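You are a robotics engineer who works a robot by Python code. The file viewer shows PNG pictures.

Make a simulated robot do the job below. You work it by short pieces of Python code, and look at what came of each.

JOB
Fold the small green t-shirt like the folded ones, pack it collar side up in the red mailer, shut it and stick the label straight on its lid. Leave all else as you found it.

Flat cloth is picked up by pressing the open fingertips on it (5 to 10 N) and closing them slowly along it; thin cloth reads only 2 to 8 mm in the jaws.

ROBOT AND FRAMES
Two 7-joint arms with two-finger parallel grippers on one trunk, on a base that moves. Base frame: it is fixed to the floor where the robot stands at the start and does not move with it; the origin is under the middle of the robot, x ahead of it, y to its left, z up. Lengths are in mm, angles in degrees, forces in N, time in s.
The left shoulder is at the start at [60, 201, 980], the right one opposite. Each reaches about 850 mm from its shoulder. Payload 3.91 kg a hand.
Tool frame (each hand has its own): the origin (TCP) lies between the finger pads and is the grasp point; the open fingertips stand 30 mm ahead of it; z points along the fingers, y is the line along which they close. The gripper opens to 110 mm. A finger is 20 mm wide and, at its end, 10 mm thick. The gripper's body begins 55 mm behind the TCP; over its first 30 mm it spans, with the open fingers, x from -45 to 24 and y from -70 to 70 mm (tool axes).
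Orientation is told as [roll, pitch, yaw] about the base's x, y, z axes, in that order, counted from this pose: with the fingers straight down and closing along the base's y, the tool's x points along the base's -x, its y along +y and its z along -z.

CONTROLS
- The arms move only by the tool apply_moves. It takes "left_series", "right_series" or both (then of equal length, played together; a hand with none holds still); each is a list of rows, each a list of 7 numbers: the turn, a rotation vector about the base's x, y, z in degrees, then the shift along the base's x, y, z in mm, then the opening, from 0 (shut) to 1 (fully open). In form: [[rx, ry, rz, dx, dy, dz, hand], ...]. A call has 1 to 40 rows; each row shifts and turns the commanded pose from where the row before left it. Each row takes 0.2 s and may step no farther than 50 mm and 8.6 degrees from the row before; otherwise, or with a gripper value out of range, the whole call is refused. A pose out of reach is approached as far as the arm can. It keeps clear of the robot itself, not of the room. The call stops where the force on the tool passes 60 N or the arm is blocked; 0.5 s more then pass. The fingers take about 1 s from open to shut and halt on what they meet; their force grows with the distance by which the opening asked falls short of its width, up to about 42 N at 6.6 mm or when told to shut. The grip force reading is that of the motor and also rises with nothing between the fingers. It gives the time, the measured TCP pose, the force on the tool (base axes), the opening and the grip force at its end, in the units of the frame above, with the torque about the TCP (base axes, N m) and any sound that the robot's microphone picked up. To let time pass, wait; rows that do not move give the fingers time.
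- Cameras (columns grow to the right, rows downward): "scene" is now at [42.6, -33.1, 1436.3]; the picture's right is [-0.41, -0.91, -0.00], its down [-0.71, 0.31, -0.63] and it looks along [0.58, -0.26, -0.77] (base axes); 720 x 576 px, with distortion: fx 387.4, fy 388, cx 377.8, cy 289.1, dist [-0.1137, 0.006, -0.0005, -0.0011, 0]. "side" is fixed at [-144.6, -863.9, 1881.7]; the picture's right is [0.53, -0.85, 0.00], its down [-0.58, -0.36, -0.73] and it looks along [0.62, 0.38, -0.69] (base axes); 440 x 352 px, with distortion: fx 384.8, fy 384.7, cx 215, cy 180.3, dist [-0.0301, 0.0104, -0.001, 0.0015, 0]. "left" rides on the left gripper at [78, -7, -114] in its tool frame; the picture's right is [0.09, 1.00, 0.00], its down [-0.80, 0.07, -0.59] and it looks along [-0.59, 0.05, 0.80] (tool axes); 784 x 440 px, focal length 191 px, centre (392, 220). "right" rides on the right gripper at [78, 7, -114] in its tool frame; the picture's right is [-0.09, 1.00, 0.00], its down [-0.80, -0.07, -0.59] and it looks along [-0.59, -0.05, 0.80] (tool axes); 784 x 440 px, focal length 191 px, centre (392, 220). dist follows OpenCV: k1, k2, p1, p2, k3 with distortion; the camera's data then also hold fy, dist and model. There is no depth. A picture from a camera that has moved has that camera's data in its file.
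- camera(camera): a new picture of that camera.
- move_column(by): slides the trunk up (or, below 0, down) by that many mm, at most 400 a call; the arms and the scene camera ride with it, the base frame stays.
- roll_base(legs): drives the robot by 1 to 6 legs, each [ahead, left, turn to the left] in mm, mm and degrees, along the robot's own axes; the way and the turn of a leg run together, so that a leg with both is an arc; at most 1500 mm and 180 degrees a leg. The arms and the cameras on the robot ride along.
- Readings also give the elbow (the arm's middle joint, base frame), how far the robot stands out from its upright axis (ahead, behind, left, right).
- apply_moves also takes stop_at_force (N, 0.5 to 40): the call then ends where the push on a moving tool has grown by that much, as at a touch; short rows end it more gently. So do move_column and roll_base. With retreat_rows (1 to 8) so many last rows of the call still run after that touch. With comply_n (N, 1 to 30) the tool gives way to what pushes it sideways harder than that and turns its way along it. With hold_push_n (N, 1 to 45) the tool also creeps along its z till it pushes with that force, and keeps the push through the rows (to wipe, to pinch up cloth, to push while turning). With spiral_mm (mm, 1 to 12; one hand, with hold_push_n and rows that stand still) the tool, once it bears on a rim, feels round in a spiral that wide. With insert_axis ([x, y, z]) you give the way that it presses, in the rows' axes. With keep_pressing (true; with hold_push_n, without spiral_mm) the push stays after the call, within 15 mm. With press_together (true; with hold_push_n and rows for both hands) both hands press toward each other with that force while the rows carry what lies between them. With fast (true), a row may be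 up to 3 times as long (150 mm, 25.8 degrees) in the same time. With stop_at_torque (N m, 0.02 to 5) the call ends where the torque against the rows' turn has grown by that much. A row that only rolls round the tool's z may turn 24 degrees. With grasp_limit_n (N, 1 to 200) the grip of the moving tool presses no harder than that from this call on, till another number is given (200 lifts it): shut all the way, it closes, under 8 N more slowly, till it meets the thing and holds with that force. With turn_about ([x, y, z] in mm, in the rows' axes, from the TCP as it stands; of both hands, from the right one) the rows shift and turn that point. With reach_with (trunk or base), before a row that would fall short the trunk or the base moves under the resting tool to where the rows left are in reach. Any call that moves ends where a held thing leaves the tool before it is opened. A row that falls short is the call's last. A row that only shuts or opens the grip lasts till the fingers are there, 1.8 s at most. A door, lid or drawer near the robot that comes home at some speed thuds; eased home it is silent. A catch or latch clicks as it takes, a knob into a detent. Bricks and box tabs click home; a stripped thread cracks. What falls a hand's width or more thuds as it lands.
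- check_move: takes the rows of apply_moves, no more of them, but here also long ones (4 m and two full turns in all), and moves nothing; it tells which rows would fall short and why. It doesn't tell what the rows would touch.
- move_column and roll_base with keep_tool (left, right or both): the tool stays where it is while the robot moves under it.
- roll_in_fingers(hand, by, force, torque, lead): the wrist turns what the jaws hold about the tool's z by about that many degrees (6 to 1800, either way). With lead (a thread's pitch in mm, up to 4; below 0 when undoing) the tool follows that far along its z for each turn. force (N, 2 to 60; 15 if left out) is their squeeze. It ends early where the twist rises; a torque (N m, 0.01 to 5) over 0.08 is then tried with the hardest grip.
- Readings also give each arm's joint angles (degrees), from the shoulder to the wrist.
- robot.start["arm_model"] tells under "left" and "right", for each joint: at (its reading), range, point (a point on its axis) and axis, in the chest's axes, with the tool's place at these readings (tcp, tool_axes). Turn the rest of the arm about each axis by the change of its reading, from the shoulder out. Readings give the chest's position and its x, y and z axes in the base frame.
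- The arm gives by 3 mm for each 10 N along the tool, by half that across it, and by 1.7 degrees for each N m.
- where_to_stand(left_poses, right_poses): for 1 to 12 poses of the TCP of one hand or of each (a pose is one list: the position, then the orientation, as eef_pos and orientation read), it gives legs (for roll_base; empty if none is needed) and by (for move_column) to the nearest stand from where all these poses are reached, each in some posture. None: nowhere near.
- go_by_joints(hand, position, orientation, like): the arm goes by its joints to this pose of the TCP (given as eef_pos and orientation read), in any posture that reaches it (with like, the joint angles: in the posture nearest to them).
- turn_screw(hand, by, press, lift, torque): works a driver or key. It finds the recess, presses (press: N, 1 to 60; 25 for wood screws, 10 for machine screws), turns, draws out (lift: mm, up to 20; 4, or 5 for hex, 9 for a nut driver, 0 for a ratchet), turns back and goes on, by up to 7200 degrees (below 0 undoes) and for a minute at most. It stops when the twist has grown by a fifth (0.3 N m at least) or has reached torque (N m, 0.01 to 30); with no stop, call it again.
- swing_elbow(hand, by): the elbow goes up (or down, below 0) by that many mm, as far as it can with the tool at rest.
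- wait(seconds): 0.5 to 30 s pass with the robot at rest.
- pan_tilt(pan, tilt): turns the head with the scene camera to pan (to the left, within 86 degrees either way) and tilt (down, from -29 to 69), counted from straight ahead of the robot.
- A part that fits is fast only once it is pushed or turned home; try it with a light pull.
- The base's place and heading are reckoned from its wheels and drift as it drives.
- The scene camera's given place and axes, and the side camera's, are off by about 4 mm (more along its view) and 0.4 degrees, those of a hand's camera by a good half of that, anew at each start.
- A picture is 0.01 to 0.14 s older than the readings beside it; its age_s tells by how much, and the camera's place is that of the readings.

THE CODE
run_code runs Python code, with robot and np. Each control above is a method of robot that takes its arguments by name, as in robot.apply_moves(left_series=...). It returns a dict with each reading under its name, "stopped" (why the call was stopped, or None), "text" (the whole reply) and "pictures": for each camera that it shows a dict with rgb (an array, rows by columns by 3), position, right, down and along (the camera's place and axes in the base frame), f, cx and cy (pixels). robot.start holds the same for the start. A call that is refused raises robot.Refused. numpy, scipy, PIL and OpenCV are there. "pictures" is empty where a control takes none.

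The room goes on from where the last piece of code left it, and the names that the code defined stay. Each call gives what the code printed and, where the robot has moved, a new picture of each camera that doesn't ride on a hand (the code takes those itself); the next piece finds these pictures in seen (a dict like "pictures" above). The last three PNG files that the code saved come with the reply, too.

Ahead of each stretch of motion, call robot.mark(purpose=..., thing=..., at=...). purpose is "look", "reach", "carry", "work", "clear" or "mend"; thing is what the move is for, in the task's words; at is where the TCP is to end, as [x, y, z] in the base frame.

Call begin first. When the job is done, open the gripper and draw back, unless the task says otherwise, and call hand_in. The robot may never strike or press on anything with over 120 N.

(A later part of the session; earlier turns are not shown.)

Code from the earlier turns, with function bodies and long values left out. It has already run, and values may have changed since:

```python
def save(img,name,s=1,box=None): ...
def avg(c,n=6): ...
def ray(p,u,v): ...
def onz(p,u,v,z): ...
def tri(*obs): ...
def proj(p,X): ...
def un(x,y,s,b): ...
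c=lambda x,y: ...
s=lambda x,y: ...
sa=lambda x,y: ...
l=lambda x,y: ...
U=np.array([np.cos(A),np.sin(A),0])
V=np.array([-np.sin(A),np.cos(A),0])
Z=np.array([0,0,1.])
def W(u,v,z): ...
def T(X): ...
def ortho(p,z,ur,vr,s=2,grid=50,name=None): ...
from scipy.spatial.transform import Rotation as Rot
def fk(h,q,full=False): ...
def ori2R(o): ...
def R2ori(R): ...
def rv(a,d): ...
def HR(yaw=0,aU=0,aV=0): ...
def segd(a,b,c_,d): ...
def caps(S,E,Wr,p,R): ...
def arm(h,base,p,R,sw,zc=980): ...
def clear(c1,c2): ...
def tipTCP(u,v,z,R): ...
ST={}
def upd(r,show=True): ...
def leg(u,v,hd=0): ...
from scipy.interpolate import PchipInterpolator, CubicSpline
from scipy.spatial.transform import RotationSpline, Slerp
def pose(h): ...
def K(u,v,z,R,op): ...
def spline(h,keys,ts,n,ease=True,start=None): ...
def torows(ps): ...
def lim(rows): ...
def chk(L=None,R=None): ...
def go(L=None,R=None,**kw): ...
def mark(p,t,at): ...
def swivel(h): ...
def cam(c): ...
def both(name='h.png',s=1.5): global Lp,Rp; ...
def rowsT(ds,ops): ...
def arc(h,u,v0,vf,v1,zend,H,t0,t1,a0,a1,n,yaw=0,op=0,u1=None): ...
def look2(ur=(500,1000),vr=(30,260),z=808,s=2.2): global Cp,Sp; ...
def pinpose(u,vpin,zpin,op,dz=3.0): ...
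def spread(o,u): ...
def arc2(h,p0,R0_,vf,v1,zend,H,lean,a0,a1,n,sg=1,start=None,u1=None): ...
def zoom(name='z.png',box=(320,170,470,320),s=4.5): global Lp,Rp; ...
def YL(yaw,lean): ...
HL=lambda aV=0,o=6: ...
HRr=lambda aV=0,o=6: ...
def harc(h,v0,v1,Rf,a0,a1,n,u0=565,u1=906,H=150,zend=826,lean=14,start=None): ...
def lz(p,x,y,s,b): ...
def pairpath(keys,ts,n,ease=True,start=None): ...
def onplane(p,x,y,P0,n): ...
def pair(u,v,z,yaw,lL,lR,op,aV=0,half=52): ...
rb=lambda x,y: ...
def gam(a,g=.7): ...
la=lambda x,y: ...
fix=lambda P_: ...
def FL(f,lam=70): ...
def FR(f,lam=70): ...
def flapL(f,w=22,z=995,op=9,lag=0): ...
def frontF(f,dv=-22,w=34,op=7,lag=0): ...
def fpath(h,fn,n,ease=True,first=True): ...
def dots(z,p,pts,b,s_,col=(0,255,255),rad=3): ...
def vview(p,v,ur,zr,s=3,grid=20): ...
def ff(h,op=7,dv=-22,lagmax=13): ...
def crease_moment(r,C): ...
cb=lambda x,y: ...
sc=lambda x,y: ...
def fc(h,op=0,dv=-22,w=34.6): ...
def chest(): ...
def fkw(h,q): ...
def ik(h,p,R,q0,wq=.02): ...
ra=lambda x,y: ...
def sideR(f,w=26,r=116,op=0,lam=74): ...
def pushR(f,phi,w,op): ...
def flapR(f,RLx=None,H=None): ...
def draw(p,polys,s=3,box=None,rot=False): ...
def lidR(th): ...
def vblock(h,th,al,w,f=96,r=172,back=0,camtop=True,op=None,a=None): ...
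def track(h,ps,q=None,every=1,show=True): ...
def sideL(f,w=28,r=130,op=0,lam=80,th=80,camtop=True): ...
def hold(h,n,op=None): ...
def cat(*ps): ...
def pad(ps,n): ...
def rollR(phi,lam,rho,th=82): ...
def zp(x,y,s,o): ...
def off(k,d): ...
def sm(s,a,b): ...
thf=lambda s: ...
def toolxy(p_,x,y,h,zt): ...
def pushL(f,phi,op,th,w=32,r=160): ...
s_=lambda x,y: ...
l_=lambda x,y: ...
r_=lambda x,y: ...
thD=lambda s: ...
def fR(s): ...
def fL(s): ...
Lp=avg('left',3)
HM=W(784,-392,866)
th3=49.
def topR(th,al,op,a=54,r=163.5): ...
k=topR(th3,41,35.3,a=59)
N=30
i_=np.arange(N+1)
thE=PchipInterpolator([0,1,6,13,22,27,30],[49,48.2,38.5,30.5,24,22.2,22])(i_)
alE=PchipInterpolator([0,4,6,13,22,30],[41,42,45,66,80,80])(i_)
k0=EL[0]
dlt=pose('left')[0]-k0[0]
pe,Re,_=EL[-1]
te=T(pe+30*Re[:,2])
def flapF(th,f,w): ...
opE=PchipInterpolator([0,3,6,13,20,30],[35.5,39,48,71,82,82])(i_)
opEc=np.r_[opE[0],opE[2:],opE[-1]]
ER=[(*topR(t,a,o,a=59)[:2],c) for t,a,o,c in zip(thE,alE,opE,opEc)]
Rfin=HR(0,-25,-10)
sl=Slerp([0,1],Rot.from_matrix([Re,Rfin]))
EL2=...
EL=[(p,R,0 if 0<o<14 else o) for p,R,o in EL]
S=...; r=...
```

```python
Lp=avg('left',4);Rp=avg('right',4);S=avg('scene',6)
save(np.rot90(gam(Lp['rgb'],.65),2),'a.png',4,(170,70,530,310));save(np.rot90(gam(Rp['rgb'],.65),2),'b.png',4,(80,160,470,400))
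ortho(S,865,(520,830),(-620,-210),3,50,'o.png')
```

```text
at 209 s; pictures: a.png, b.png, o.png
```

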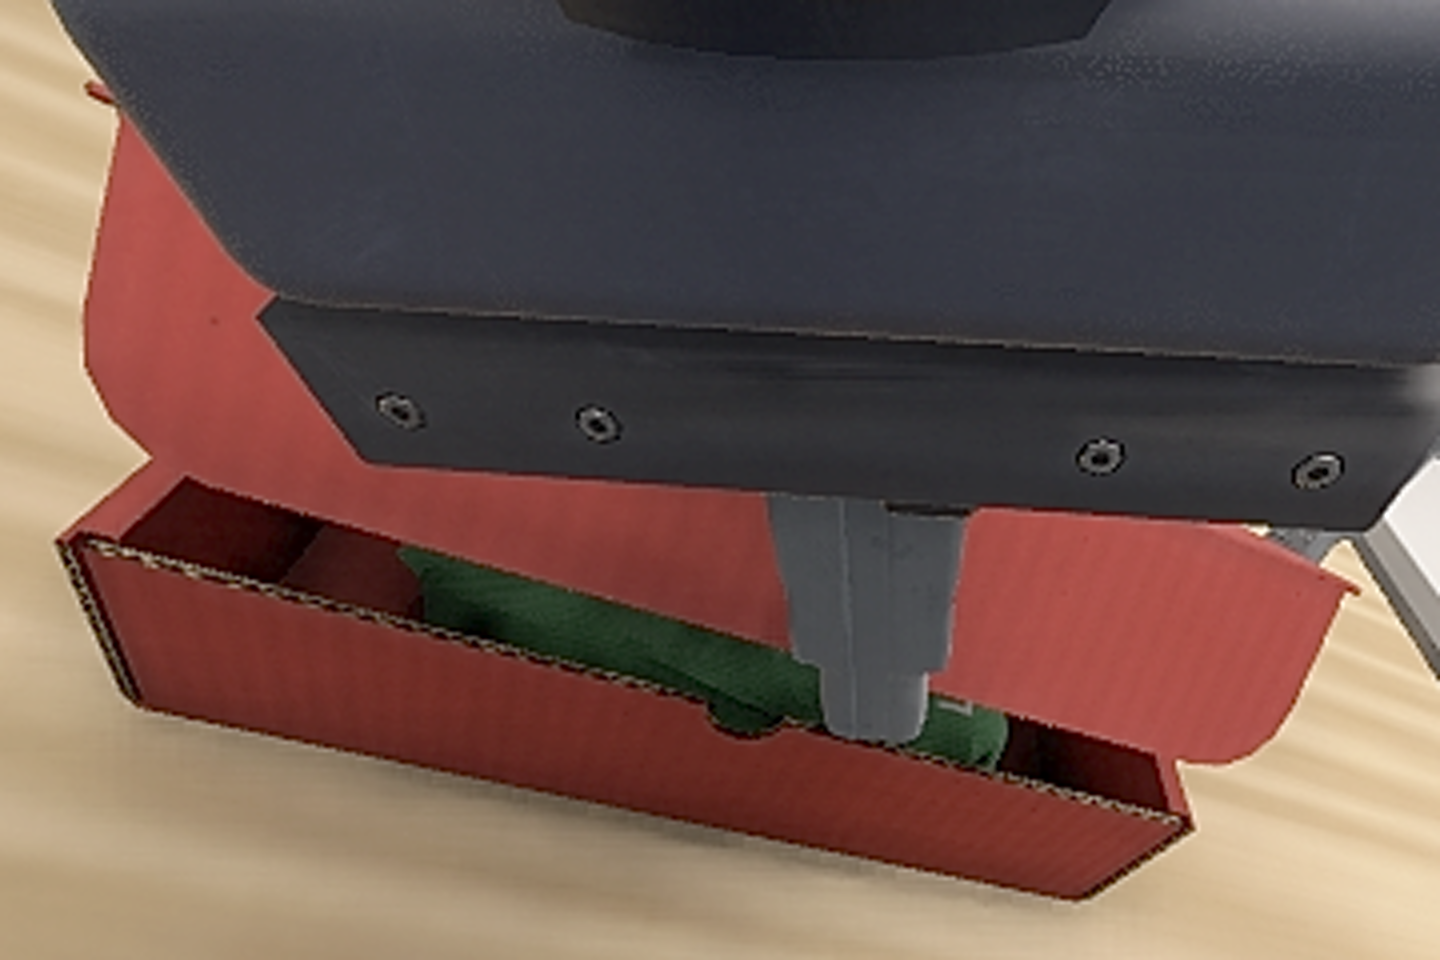

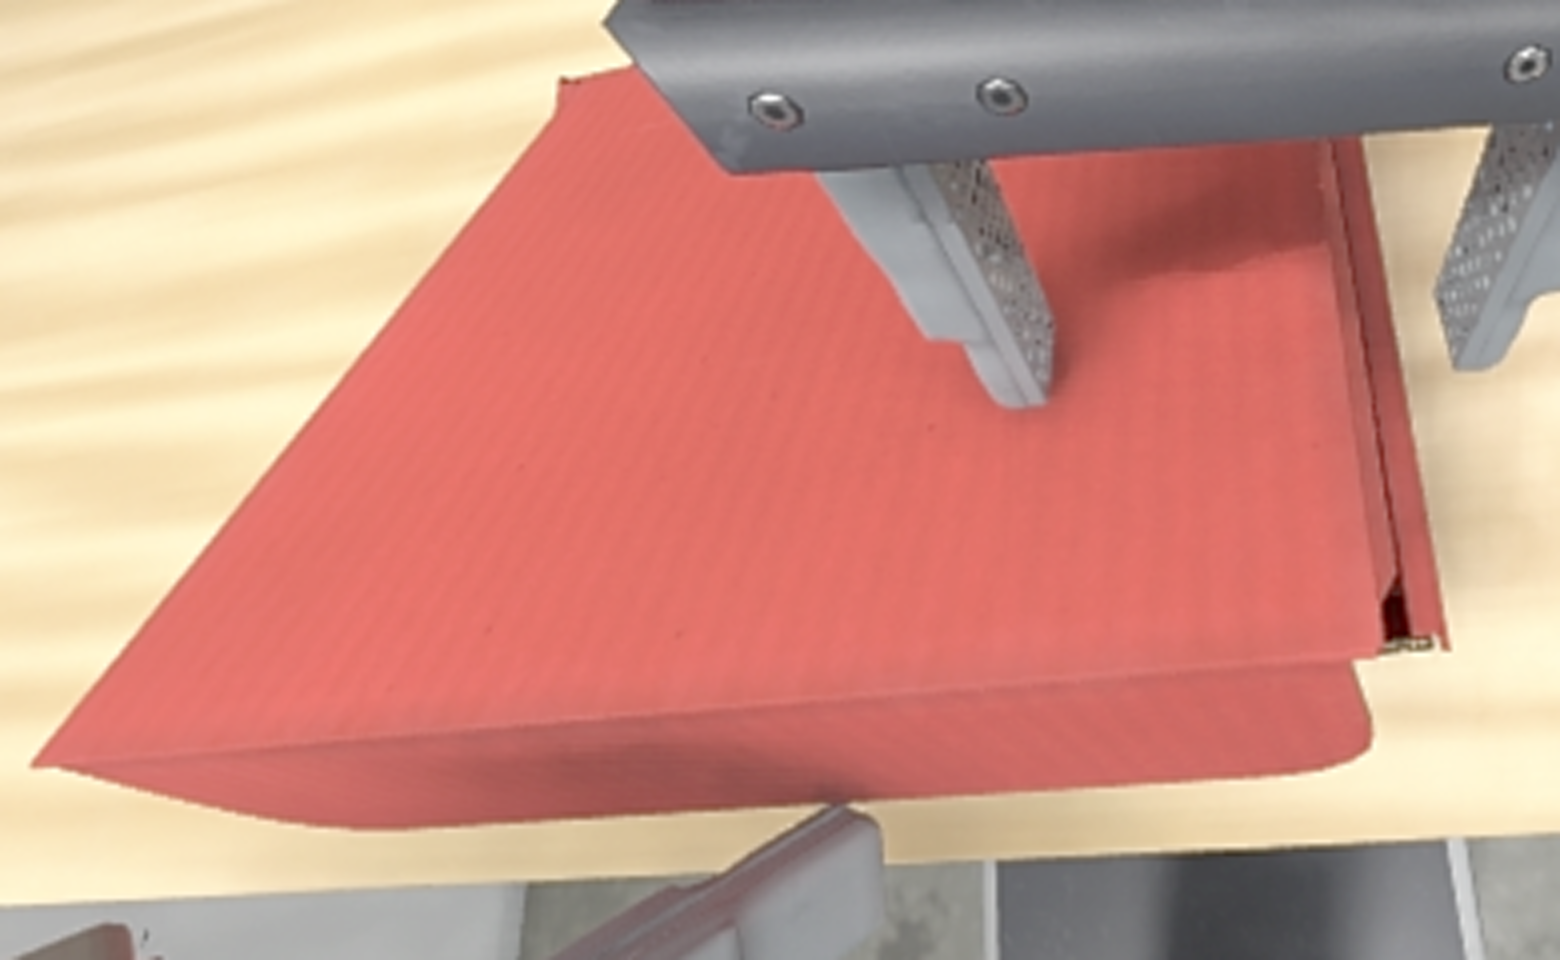

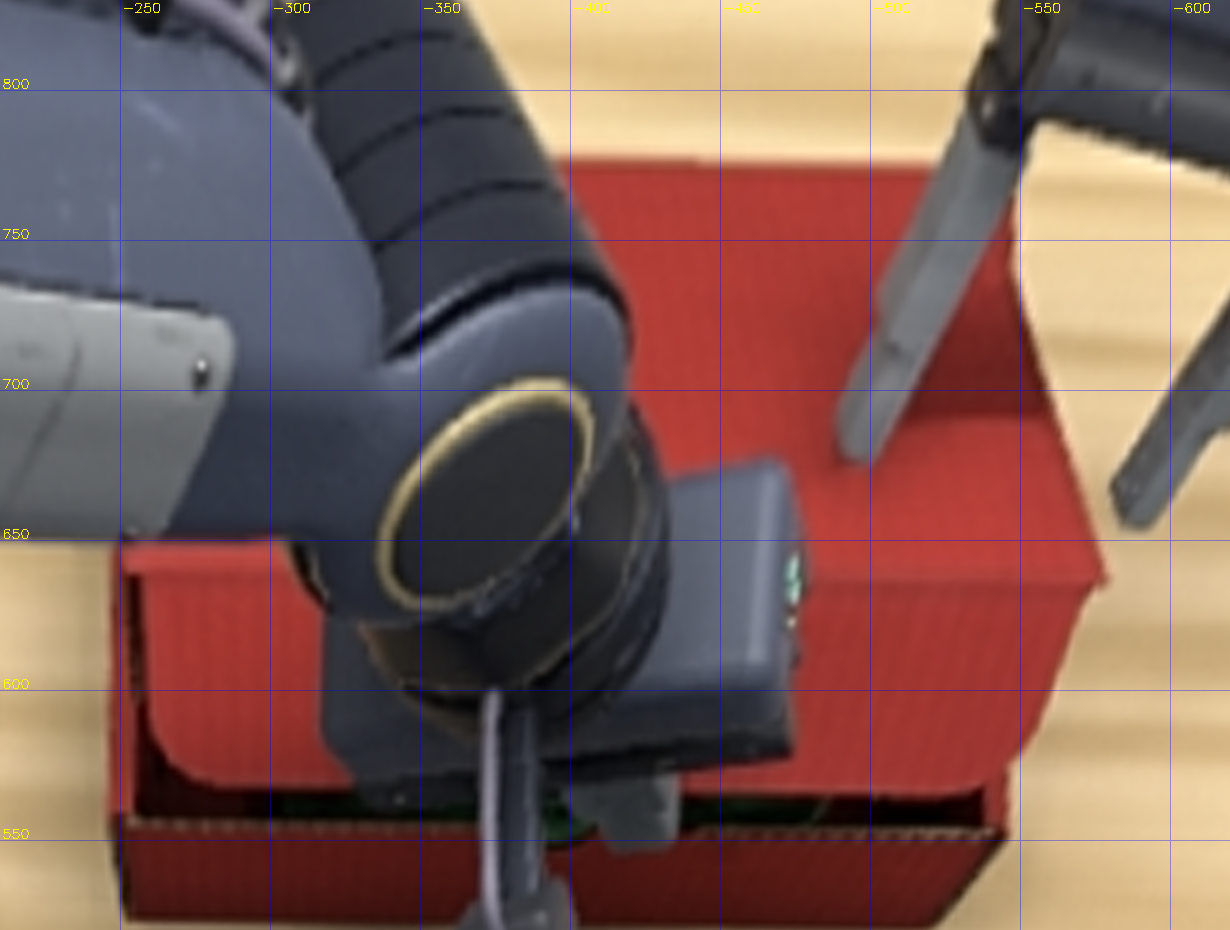

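```python
def zr(x,y,s,box): return zp((box[2]-box[0])*s-1-x,(box[3]-box[1])*s-1-y,s,box[:2])
def unrot(p,x,y,s,box):
    X,Y=zp(x,y,s,box[:2]);return (p,783-X,439-Y)
la=lambda x,y:unrot(Lp,x,y,4,(170,70));rb=lambda x,y:unrot(Rp,x,y,4,(80,160))
so=lambda x,y:(S,*proj(S,W(830-y/3,-210-x/3,865))[0])
def lineuz(obs,yaw=-.8,v0=-410):
    B=rv(Z,yaw);A_=[];b=[]
    for o in obs:
        c,d=ray(*o);n=np.cross(d,B@V);n/=np.linalg.norm(n);A_.append([n@(B@U),n[2]]);b.append(n@(c-W(550,v0,0)))
    x,*_=np.linalg.lstsq(np.array(A_),np.array(b),rcond=None);return np.round([550+x[0],x[1]],1),np.round(np.array(A_)@x-b,1)
print('edge',lineuz([so(260,787),so(900,793),la(300,509),la(1100,738),rb(420,828),rb(1250,775)]))
print('crease',lineuz([so(200,572),so(1000,582),la(1300,562),rb(200,755),rb(1250,667)]))
print('rim',lineuz([so(200,824),so(900,832),la(200,572),la(1100,800),rb(1410,644)]))
```

```text
edge (array([544.8, 906.6]), array([ 2.6,  1.8, -2.2, -1.7,  0. , -1. ]))
crease (array([576.2, 953.6]), array([ 1.4,  1.2, -2. , -0.1, -1.1]))
rim (array([556.7, 864.9]), array([ 2.8,  2.3, -2.1, -2.3, -0.8]))
at 209 s; pictures: none, as the robot has not moved
```

```python
byaw=-.8;BY=rv(Z,byaw);HM=W(776,-396,866)
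def tuckL(th,f,w=41,back=0):
    Q=flapF(th,f,w)+BY@V*(-14)
    return K(*T(Q+Rfin[:,0]*(10+back)),Rfin,0)
k=topR(23.3,80,82,a=64,r=158);print(T(k[0]+30*k[1][:,2]),'real',T(pose('right')[0]+30*pose('right')[1][:,2]))
print('touch at',T(tuckL(23.6,80)[0]+30*Rfin[:,2]))
N=10;i_=np.arange(N+1)
thF=PchipInterpolator([0,2,6,10],[23.4,23.2,20.5,18.2])(i_);fF=PchipInterpolator([0,2,8,10],[74,80,105,108])(i_)
FL_=[tuckL(t,f) for t,f in zip(thF,fF)];FL_[0]=(*pose('left'),0)
FL_[1]=(FL_[0][0]*.4+FL_[2][0]*.6+W(-2,0,1),FL_[1][1],0)
FR_=[topR(t,80,82,a=64,r=158) for t in thF]
print(np.array([T(p+30*R[:,2]) for p,R,o in FL_]))
r=chk(FL_,FR_)
if 'every row' in r['text']:
    mark('work',"the mailer lid's front flap",FL_[-1][0])
    r=go(FL_,FR_)
    Lp=avg('left',4);Rp=avg('right',4);S=avg('scene',6)
    save(np.rot90(gam(Lp['rgb'],.65),2),'a.png',4,(170,70,530,310));save(np.rot90(gam(Rp['rgb'],.65),2),'b.png',4,(80,160,470,400))
    ortho(gam(S['rgb'],.7) and S if False else dict(S,rgb=gam(S['rgb'],.7)),865,(520,830),(-620,-210),3,50,'o.png')
```

```text
[ 627.1 -508.3  923.3] real [ 627.9 -510.5  922.3]
touch at [ 542.7 -406.9  918. ]
[[ 534.7 -410.5  909.9]
 [ 537.5 -408.6  915. ]
 [ 542.4 -406.9  916.5]
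 [ 544.4 -406.9  913.4]
 [ 546.7 -406.9  909. ]
 [ 549.3 -407.   904.5]
 [ 552.1 -407.   900.7]
 [ 554.5 -407.   897.8]
 [ 556.1 -407.1  895.4]
 [ 557.1 -407.1  893.2]
 [ 557.7 -407.1  891.2]]
L (np.float64(5.9), np.float64(2.3))
R (np.float64(2.3), np.float64(0.8))
every row is in reach
t 211.0 stopped None base [91.4, -345.7, -19.6] chest [92.1, -346.4, 978.3]
left T [ 552.8 -394.3  917.3] tip [ 557.2 -407.   890.5] ori [-24.9, -9.5, -19.2] F [-2.2  0.1  0.1] open 0.0 grip 33.0 q [-30.7, 30.5, 14.4, 113.5, -20.3, 28.3, 56.3] elb [ 407.2  -79.8 1282. ]
right T [ 632.7 -516.9  937.7] tip [ 624.4 -510.4  909.6] ori [13.0, 15.9, -17.1] F [2.1 0.7 2. ] open 82.1 grip 0.8 q [4.2, 26.7, 5.3, 89.9, -9.2, 79.8, 6.1] elb [ 407.1 -613.9 1259. ]
  >> ["left joints allow a turn about the tool's z of: [270.0, -180.0]", "right joints allow a turn about the tool's z of: [210.0, -220.0]"]
at 211 s; pictures: scene, side, a.png, b.png, o.png
```

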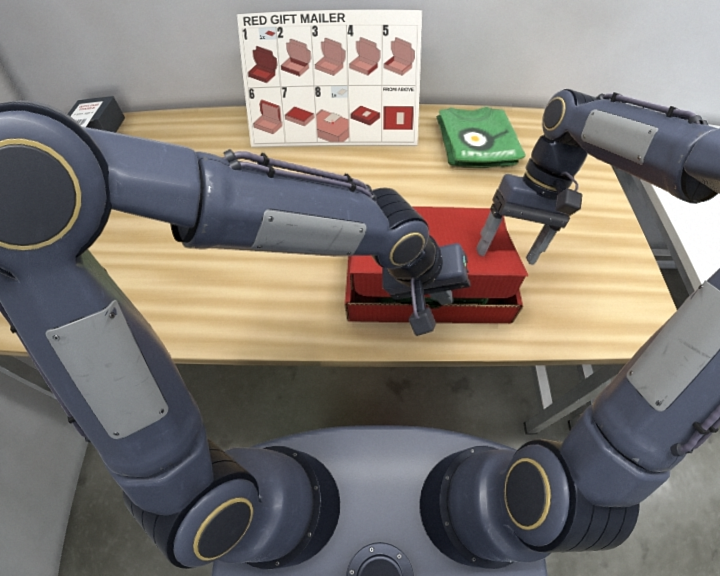

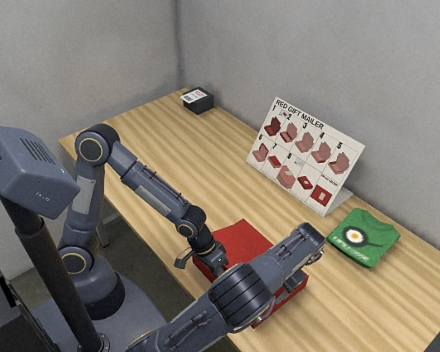

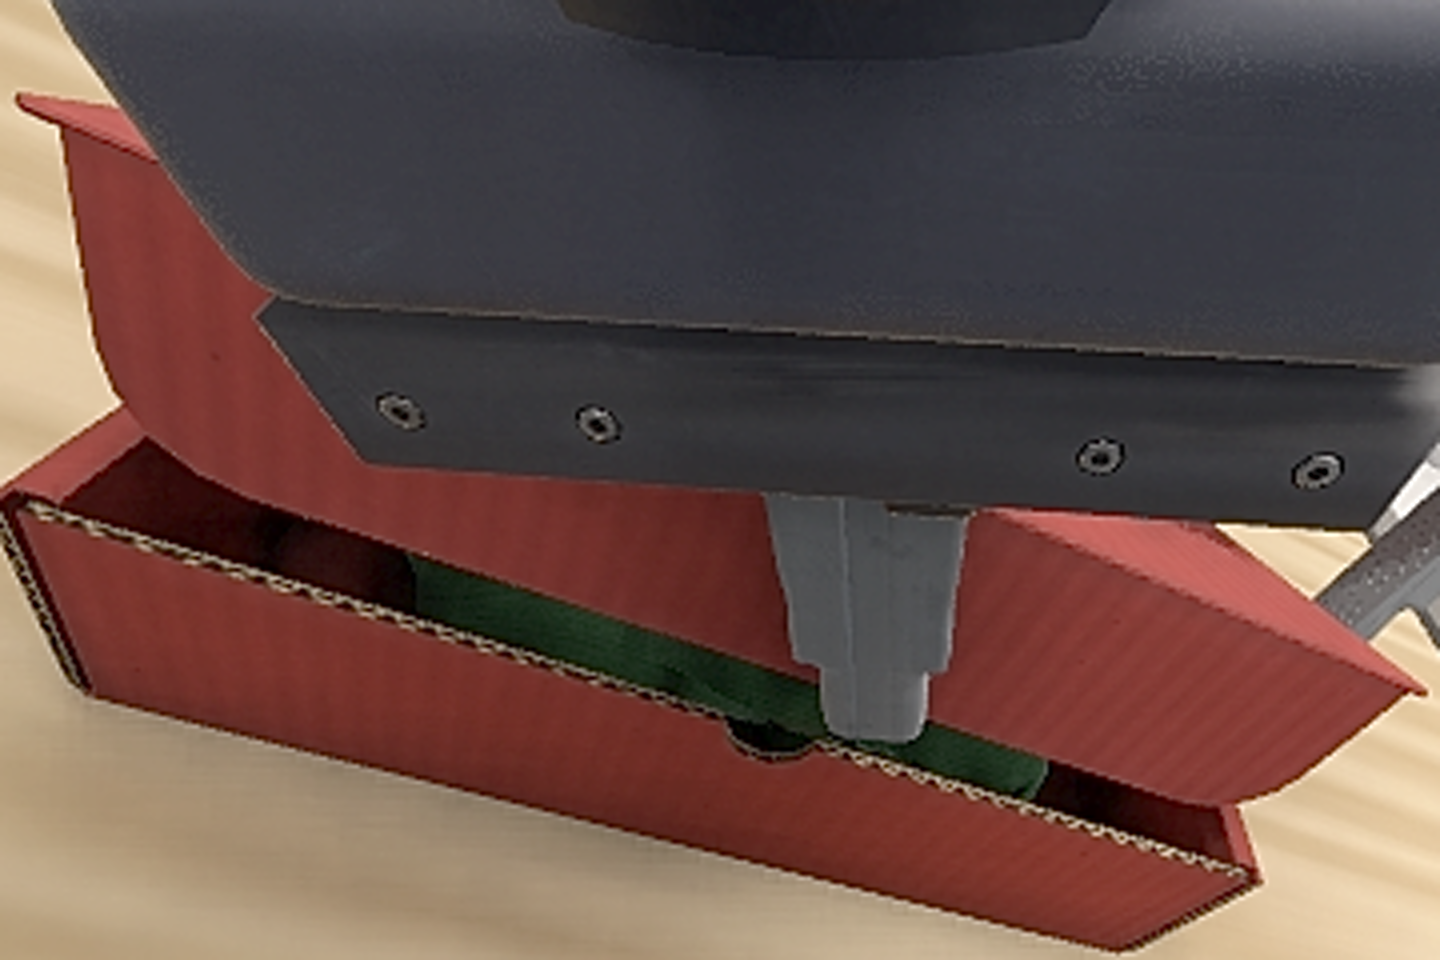

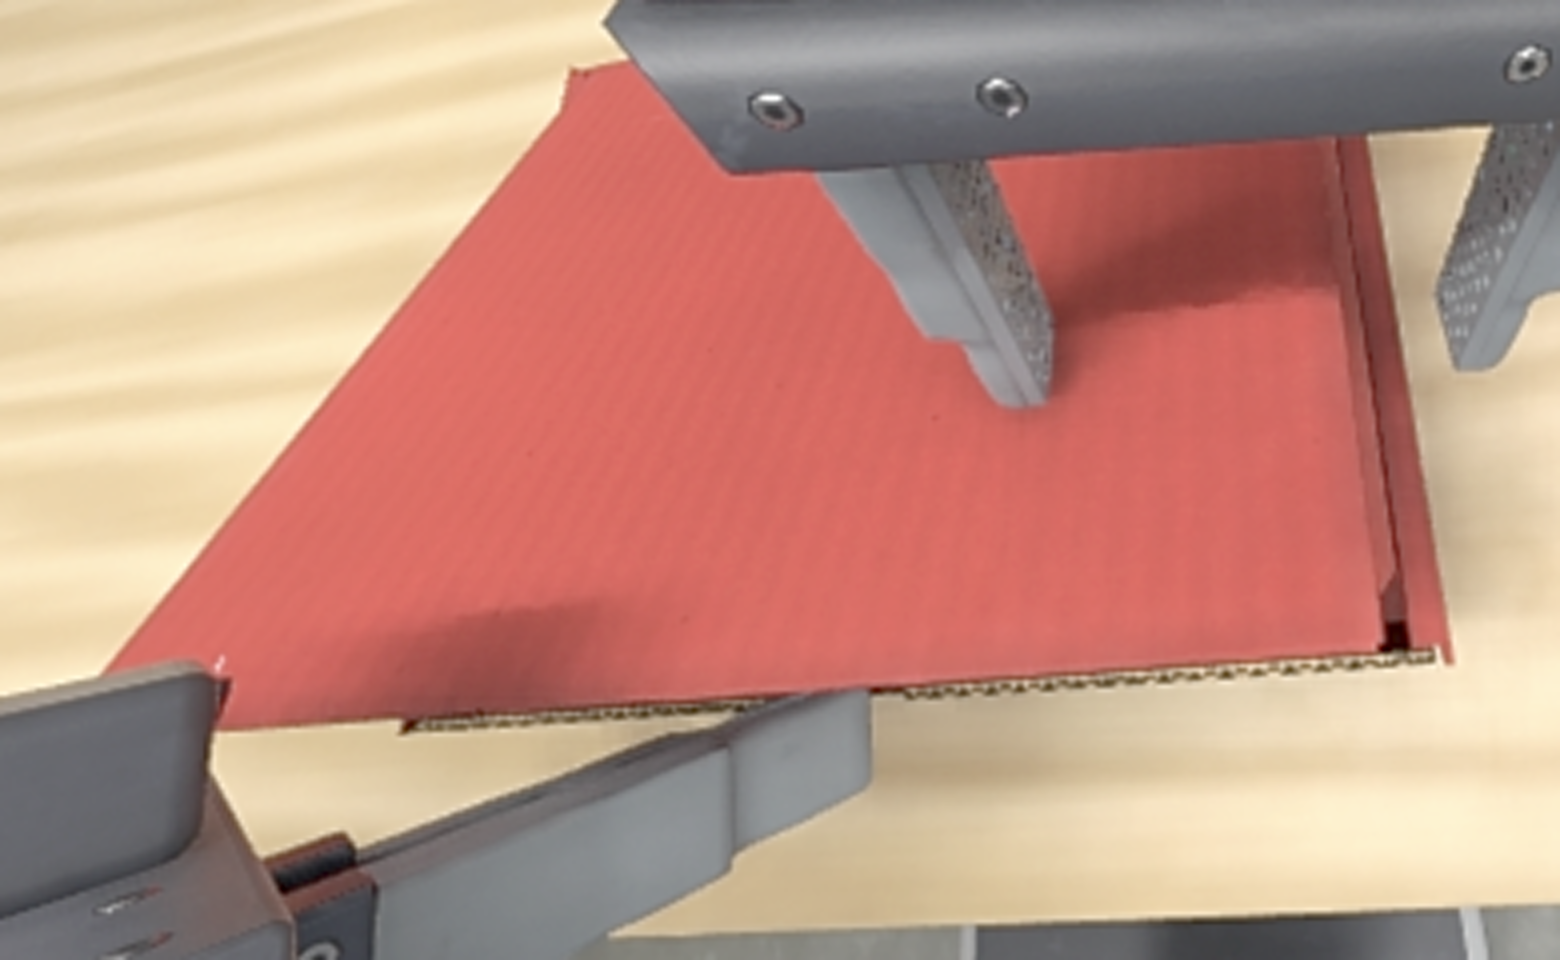

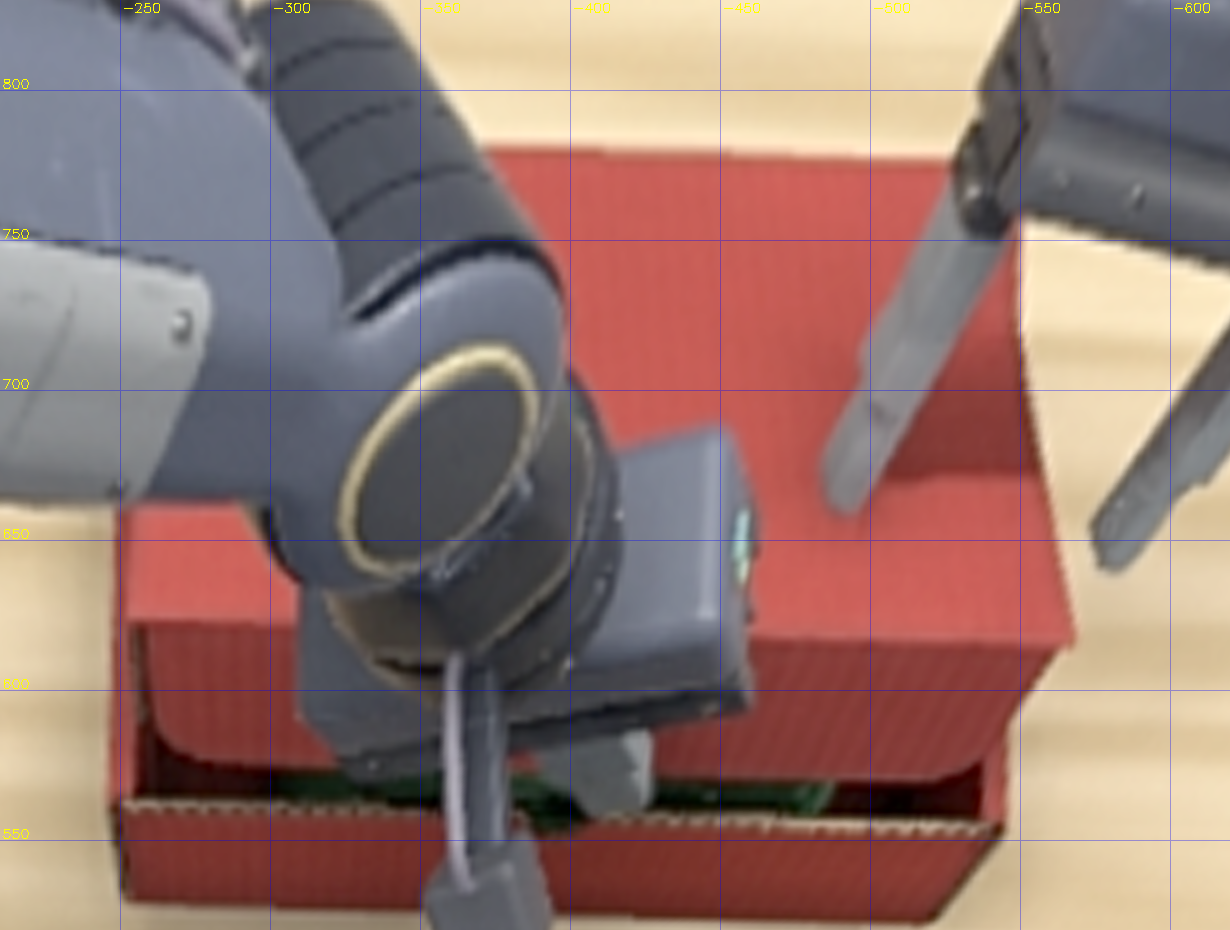

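```python
print('edge',lineuz([so(260,765),so(900,781),la(300,513),la(1100,778)],yaw=-1.6))
print('crease',lineuz([so(200,620),so(1000,643),la(1300,643),la(120,143),rb(300,724),rb(1250,661)],yaw=-1.6))
print('rim',lineuz([so(200,806),so(900,826),la(200,562),la(1100,832)],yaw=-1.6),lineuz([so(200,806),so(900,826),la(200,562),la(1100,832),rb(1250,668)],yaw=-1.6))
```

```text
edge (array([551.8, 899. ]), array([ 0.2, -0.3, -0.4,  0.5]))
crease (array([572.7, 935.8]), array([ 1.2,  1.3, -0.6, -1.3, -0.5, -0.6]))
rim (array([539.6, 896.4]), array([-0.1,  0.1,  0. , -0. ])) (array([560.2, 864.5]), array([ 2. ,  2.1, -1.8, -1.9, -0.6]))
at 211 s; pictures: none, as the robot has not moved
```

```python
def relb(u,v,z,bu,bv): return (u-bu+199,v-bv-297,z)   # a pose for another stand, seen from the present one
for yaw in(90,-90):
    print('yaw',yaw)
    q0=np.array([10,40,10,80,0,30,0.])
    for nm,(u,v,z,bu,bv,p_,hy) in dict(pick=(1075,493,888,260,120,5,0),pre=(990,493,900,260,120,5,0),place=(635,-396,885,110,-450,20,0),place2=(635,-396,885,60,-400,20,0),place3=(635,-396,885,150,-500,25,0)).items():
        k=K(*relb(u,v,z,bu,bv),rv(Z,hy)@HR(yaw,0,-(90-p_)),30)
        q,e=ik('left',k[0],k[1],q0);q,e=ik('left',k[0],k[1],q)
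        print(nm,np.round(q),round(e,1),'elb',np.round(T(fkw('left',q)[2][3])),'wrist',np.round(T(fkw('left',q)[2][5])))
print(ST['stands out'],ST['trunk travel left (down, up)'])
```

```text
yaw 90
pick [ 47.  76.  63.  64. -19. -17.  27.] 0.0 elb [486. 156. 975.] wrist [780.  76. 908.]
pre [ 57.  64.  59.  87. -20. -28.  35.] 0.0 elb [ 427.  195. 1027.] wrist [695.  76. 920.]
place [-12.  45.  19. 128.  37. -72.  52.] 0.0 elb [ 495.  -62. 1219.] wrist [ 503. -243.  965.]
place2 [-17.  51.  18. 114.  41. -67.  47.] 0.0 elb [ 512.  -96. 1203.] wrist [ 553. -293.  965.]
place3 [ -7.  35.  18. 138.  37. -66.  54.] 0.0 elb [ 453.  -25. 1246.] wrist [ 471. -193.  984.]
yaw -90
pick [  9.  62. -22.  64. -30. -39. -68.] 0.0 elb [ 555.    2. 1112.] wrist [780.  76. 909.]
pre [ 10.  50. -20.  87. -29. -50. -76.] 0.0 elb [ 514.   20. 1169.] wrist [695.  76. 921.]
place [  -9.   46.   22.  128. -143.   74.   51.] 0.0 elb [ 499.  -54. 1213.] wrist [ 503. -243.  965.]
place2 [-81.  82. -67. 114.  11. -24. -39.] 0.0 elb [ 311. -389. 1137.] wrist [ 553. -293.  965.]
place3 [   3.   38.   30.  138. -143.   70.   48.] 0.0 elb [ 467.    4. 1226.] wrist [ 471. -193.  984.]
[540.0, 290.0, 300.0, 380.0] [-423.0, 167.0]
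at 211 s; pictures: none, as the robot has not moved
```

```python
N=30;i_=np.arange(N+1)
thG=PchipInterpolator([0,1,6,9,14,22,30],[18.2,17.7,12.4,11.2,7.5,3.6,3.5])(i_)
GR=[topR(t,80,82,a=64,r=158) for t in thG]
GL=[tuckL(thG[i],108+2*min(1,i/3)) for i in range(7)]
dlt=pose('left')[0]-GL[0][0];GL=[(p+dlt,R,o) for p,R,o in GL]
te=T(GL[-1][0]+30*Rfin[:,2]);print('lowest left tip',te)
Rpre=HR(90,0,-78);sl=Slerp([0,1],Rot.from_matrix([Rfin,Rpre]))
GL2=spline('left',[K(te[0]-13,te[1]+3,te[2]+14,sl(.01).as_matrix(),0),K(545,-345,955,sl(.18).as_matrix(),0),K(690,-130,985,sl(.58).as_matrix(),30),K(900,76,930,Rpre,30)],[3,8,15.5,24],24,start=GL[-1],ease=.1)
GL=cat(GL,GL2);GL=[(p,R,0 if 0<o<14 else o) for p,R,o in GL]
r=chk(GL,GR);q=track('left',GL,every=3)
```

```text
lowest left tip [ 557.3 -407.   869.5]
L (np.float64(44.4), np.float64(5.8))
R (np.float64(3.6), np.float64(1.3))
every row is in reach
0 [ 557.5 -407.   890.5] op 0 [-31.  31.  14. 113. -21.  28.  57.] 0.0 elb [ 408.  -81. 1282.]
3 [ 558.  -407.   881.3] op 0 [-31.  32.  13. 114. -21.  26.  57.] 0.0 elb [ 412.  -85. 1280.]
6 [ 557.3 -407.   869.5] op 0 [-32.  33.  12. 115. -22.  24.  58.] 0.0 elb [ 417.  -90. 1278.]
9 [ 546.2 -405.5  877.2] op 0.0 [-33.  31.  12. 117. -22.  24.  60.] 0.0 elb [ 405.  -86. 1284.]
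12 [ 544.5 -385.5  916.7] op 0.0 [-36.  21.   9. 121. -22.  22.  65.] 0.0 elb [ 361.  -56. 1299.]
15 [ 547.3 -332.4  959.3] op 0 [-35.   7.   6. 129. -23.  20.  72.] 0.0 elb [ 294.   -2. 1301.]
18 [ 603.4 -238.8  977.2] op 16.0 [-30.  -3.  -9. 134.  -7.   9.  51.] 0.0 elb [ 248.   28. 1293.]
21 [ 686.1 -134.7  985. ] op 29.3 [-39.   2. -42. 129.  93.  14. -53.] 0.0 elb [ 268.   15. 1298.]
24 [761.8 -49.4 976.8] op 30.0 [-27.  17. -48. 120. 117.  34. -66.] 0.0 elb [ 348.  -27. 1297.]
27 [845.3  30.3 952.1] op 30.0 [-13.  35. -45. 106. 135.  45. -62.] 0.0 elb [ 447.  -43. 1255.]
30 [900.  76. 930.] op 30.0 [ -7.  45. -42.  94. 146.  46. -59.] 0.0 elb [ 499.  -41. 1212.]
at 211 s; pictures: scene, side
```

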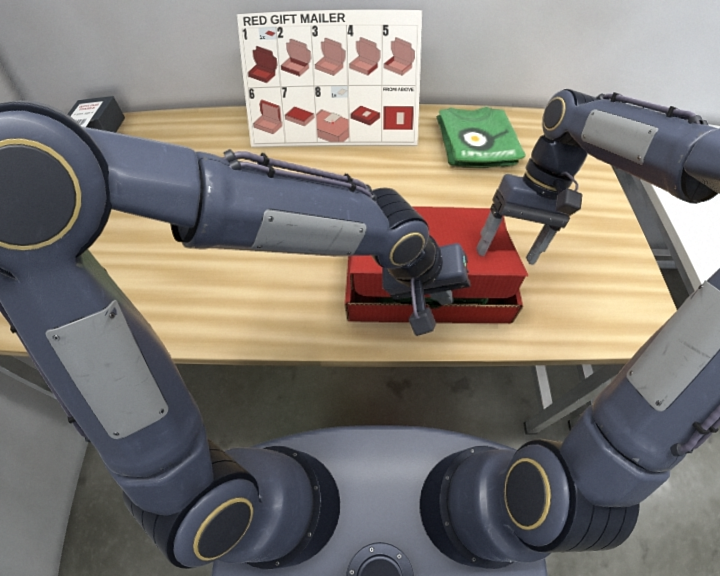

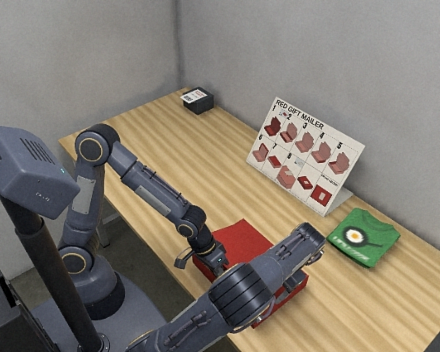

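```python
N=17;i_=np.arange(N+1)
thG=PchipInterpolator([0,1,6,9,14,17],[18.2,17.7,12.4,10.8,5.5,3.5])(i_)
GR=[topR(t,80,82,a=64,r=158) for t in thG]
GL=GL[:7]
GL2=spline('left',[K(te[0]-13,te[1]+4,te[2]+16,Rfin,0),K(560,-300,955,HR(0,-25,-14),0)],[3,11],11,start=GL[-1],ease=.15)
GL=cat(GL,GL2)
r=chk(GL,GR);q=track('left',GL,every=3)
if 'every row' in r['text']:
    mark('work',"the mailer's lid",GR[-1][0])
    r=go(GL,GR)
    S=avg('scene',4);save(gam(S['rgb'],.75),'s.png',4,(280,150,600,350));both()
```

```text
L (np.float64(24.3), np.float64(0.6))
R (np.float64(3.5), np.float64(1.3))
every row is in reach
0 [ 557.5 -407.   890.5] op 0 [-31.  31.  14. 113. -21.  28.  57.] 0.0 elb [ 408.  -81. 1282.]
3 [ 558.  -407.   881.3] op 0 [-31.  32.  13. 114. -21.  26.  57.] 0.0 elb [ 412.  -85. 1280.]
6 [ 557.3 -407.   869.5] op 0 [-32.  33.  12. 115. -22.  24.  58.] 0.0 elb [ 417.  -90. 1278.]
9 [ 544.7 -403.9  882.9] op 0.0 [-33.  30.  13. 116. -21.  25.  59.] 0.0 elb [ 403.  -82. 1284.]
12 [ 545.2 -381.9  907.8] op 0.0 [-30.  24.  15. 118. -20.  29.  55.] 0.0 elb [ 380.  -55. 1292.]
15 [ 553.  -328.5  939.9] op 0.0 [-21.  14.  17. 120. -13.  34.  43.] 0.0 elb [ 338.  -11. 1296.]
17 [ 560. -300.  955.] op 0.0 [-17.  10.  17. 120.  -9.  37.  35.] 0.0 elb [ 315.    3. 1297.]
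t 215.0 stopped None base [91.4, -345.7, -19.6] chest [91.9, -346.0, 978.4]
left T [ 553.3 -287.2  981.9] tip [ 559.8 -300.   955.5] ori [-25.2, -13.6, -18.9] F [-0.4 -0.  -0.2] open 0.0 grip 32.0 q [-15.8, 9.3, 18.3, 120.0, -8.5, 37.8, 34.8] elb [ 313.7    4.4 1297. ]
right T [ 618.3 -516.7  899.3] tip [ 617.4 -510.3  870. ] ori [12.5, 1.3, -17.0] F [0.7 0.9 2.5] open 82.1 grip 0.2 q [6.3, 19.9, 5.1, 106.2, -11.3, 56.0, 3.0] elb [ 370.1 -620.3 1273. ]
  >> ["left joints allow a turn about the tool's z of: [260.0, -140.0]", "right joints allow a turn about the tool's z of: [230.0, -220.0]"]
at 215 s; pictures: scene, side, s.png, h.png
```

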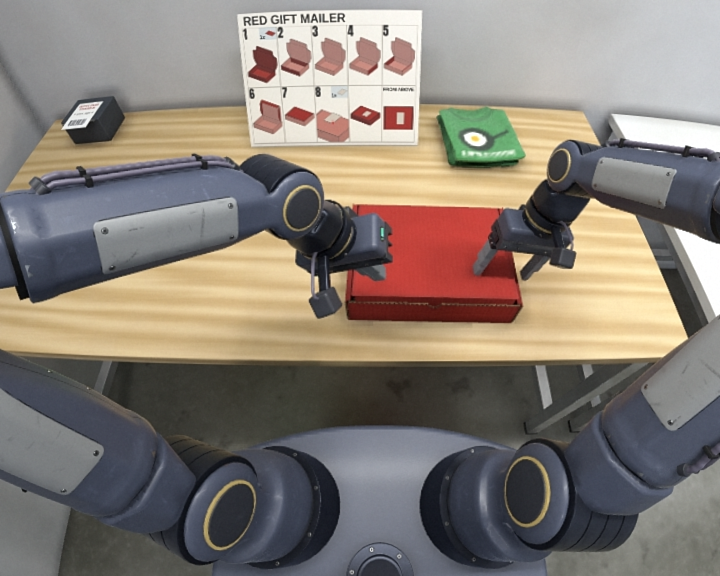

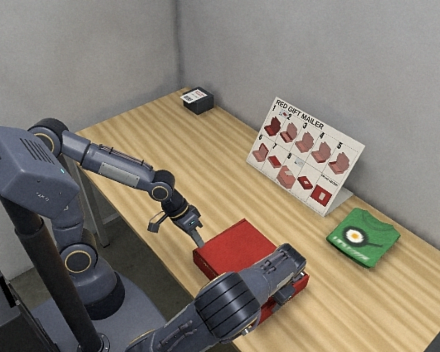

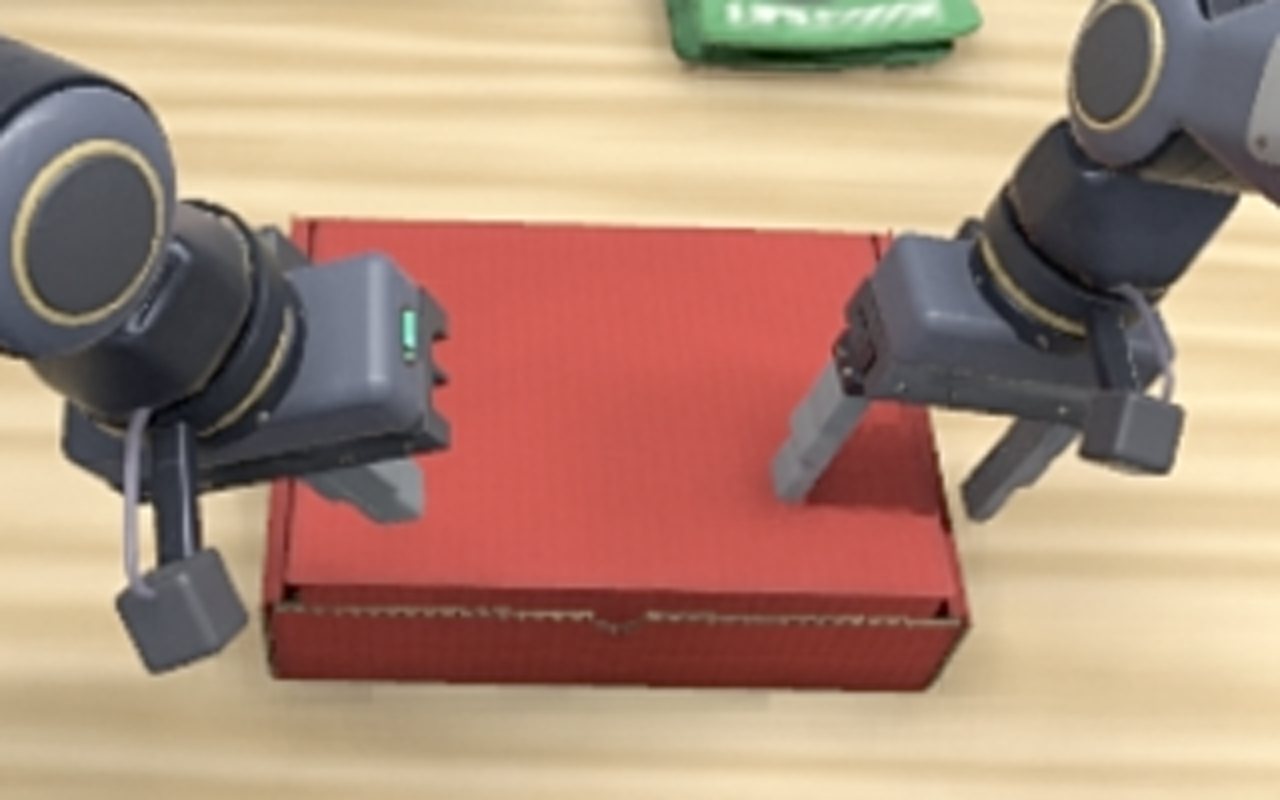

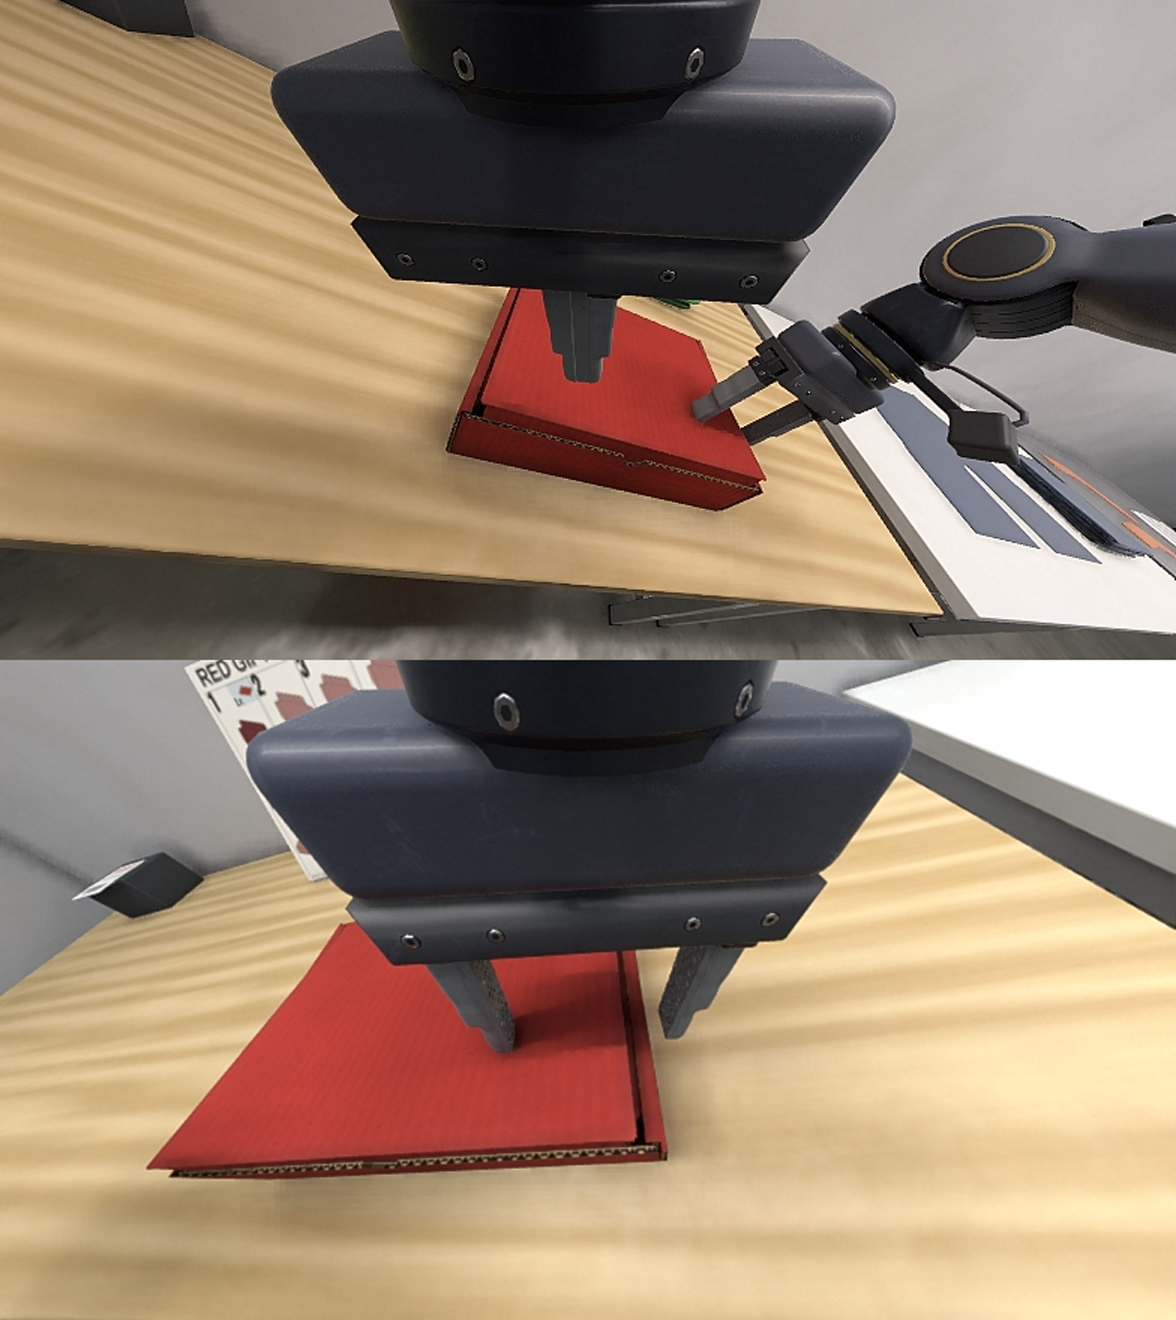

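```python
p,R=pose('right');mark('work',"the mailer's lid",p-Z*12)
r=upd(robot.apply_moves(right_series=rowsT([(0,0,-3)]*2+[(0,0,-1.5)]*7,[82]*9),stop_at_force=5))
S=avg('scene',4);save(gam(S['rgb'],.75),'s.png',5,(320,180,560,340));Lp=avg('left',3);save(np.rot90(gam(Lp['rgb'],.7),2),'a.png',5,(270,180,540,360))
```

```text
t 217.2 stopped None base [91.4, -345.7, -19.6] chest [91.9, -346.0, 978.4]
left T [ 553.3 -287.2  981.5] tip [ 559.7 -300.   955.1] ori [-25.2, -13.6, -18.9] F [-0.6 -0.1 -0.1] open 0.0 grip 32.8 q [-15.8, 9.4, 18.3, 120.0, -8.6, 37.8, 34.9] elb [ 314.     3.4 1297.1]
right T [ 618.  -516.8  882.9] tip [ 617.2 -510.3  853.6] ori [12.6, 1.2, -17.0] F [1.  0.4 3.4] open 82.1 grip 1.0 q [6.9, 21.5, 4.8, 107.4, -11.7, 53.1, 2.6] elb [ 379.  -621.5 1269. ]
  >> ["right joints allow a turn about the tool's z of: [230.0, -220.0]"]
at 217 s; pictures: scene, side, s.png, a.png
```

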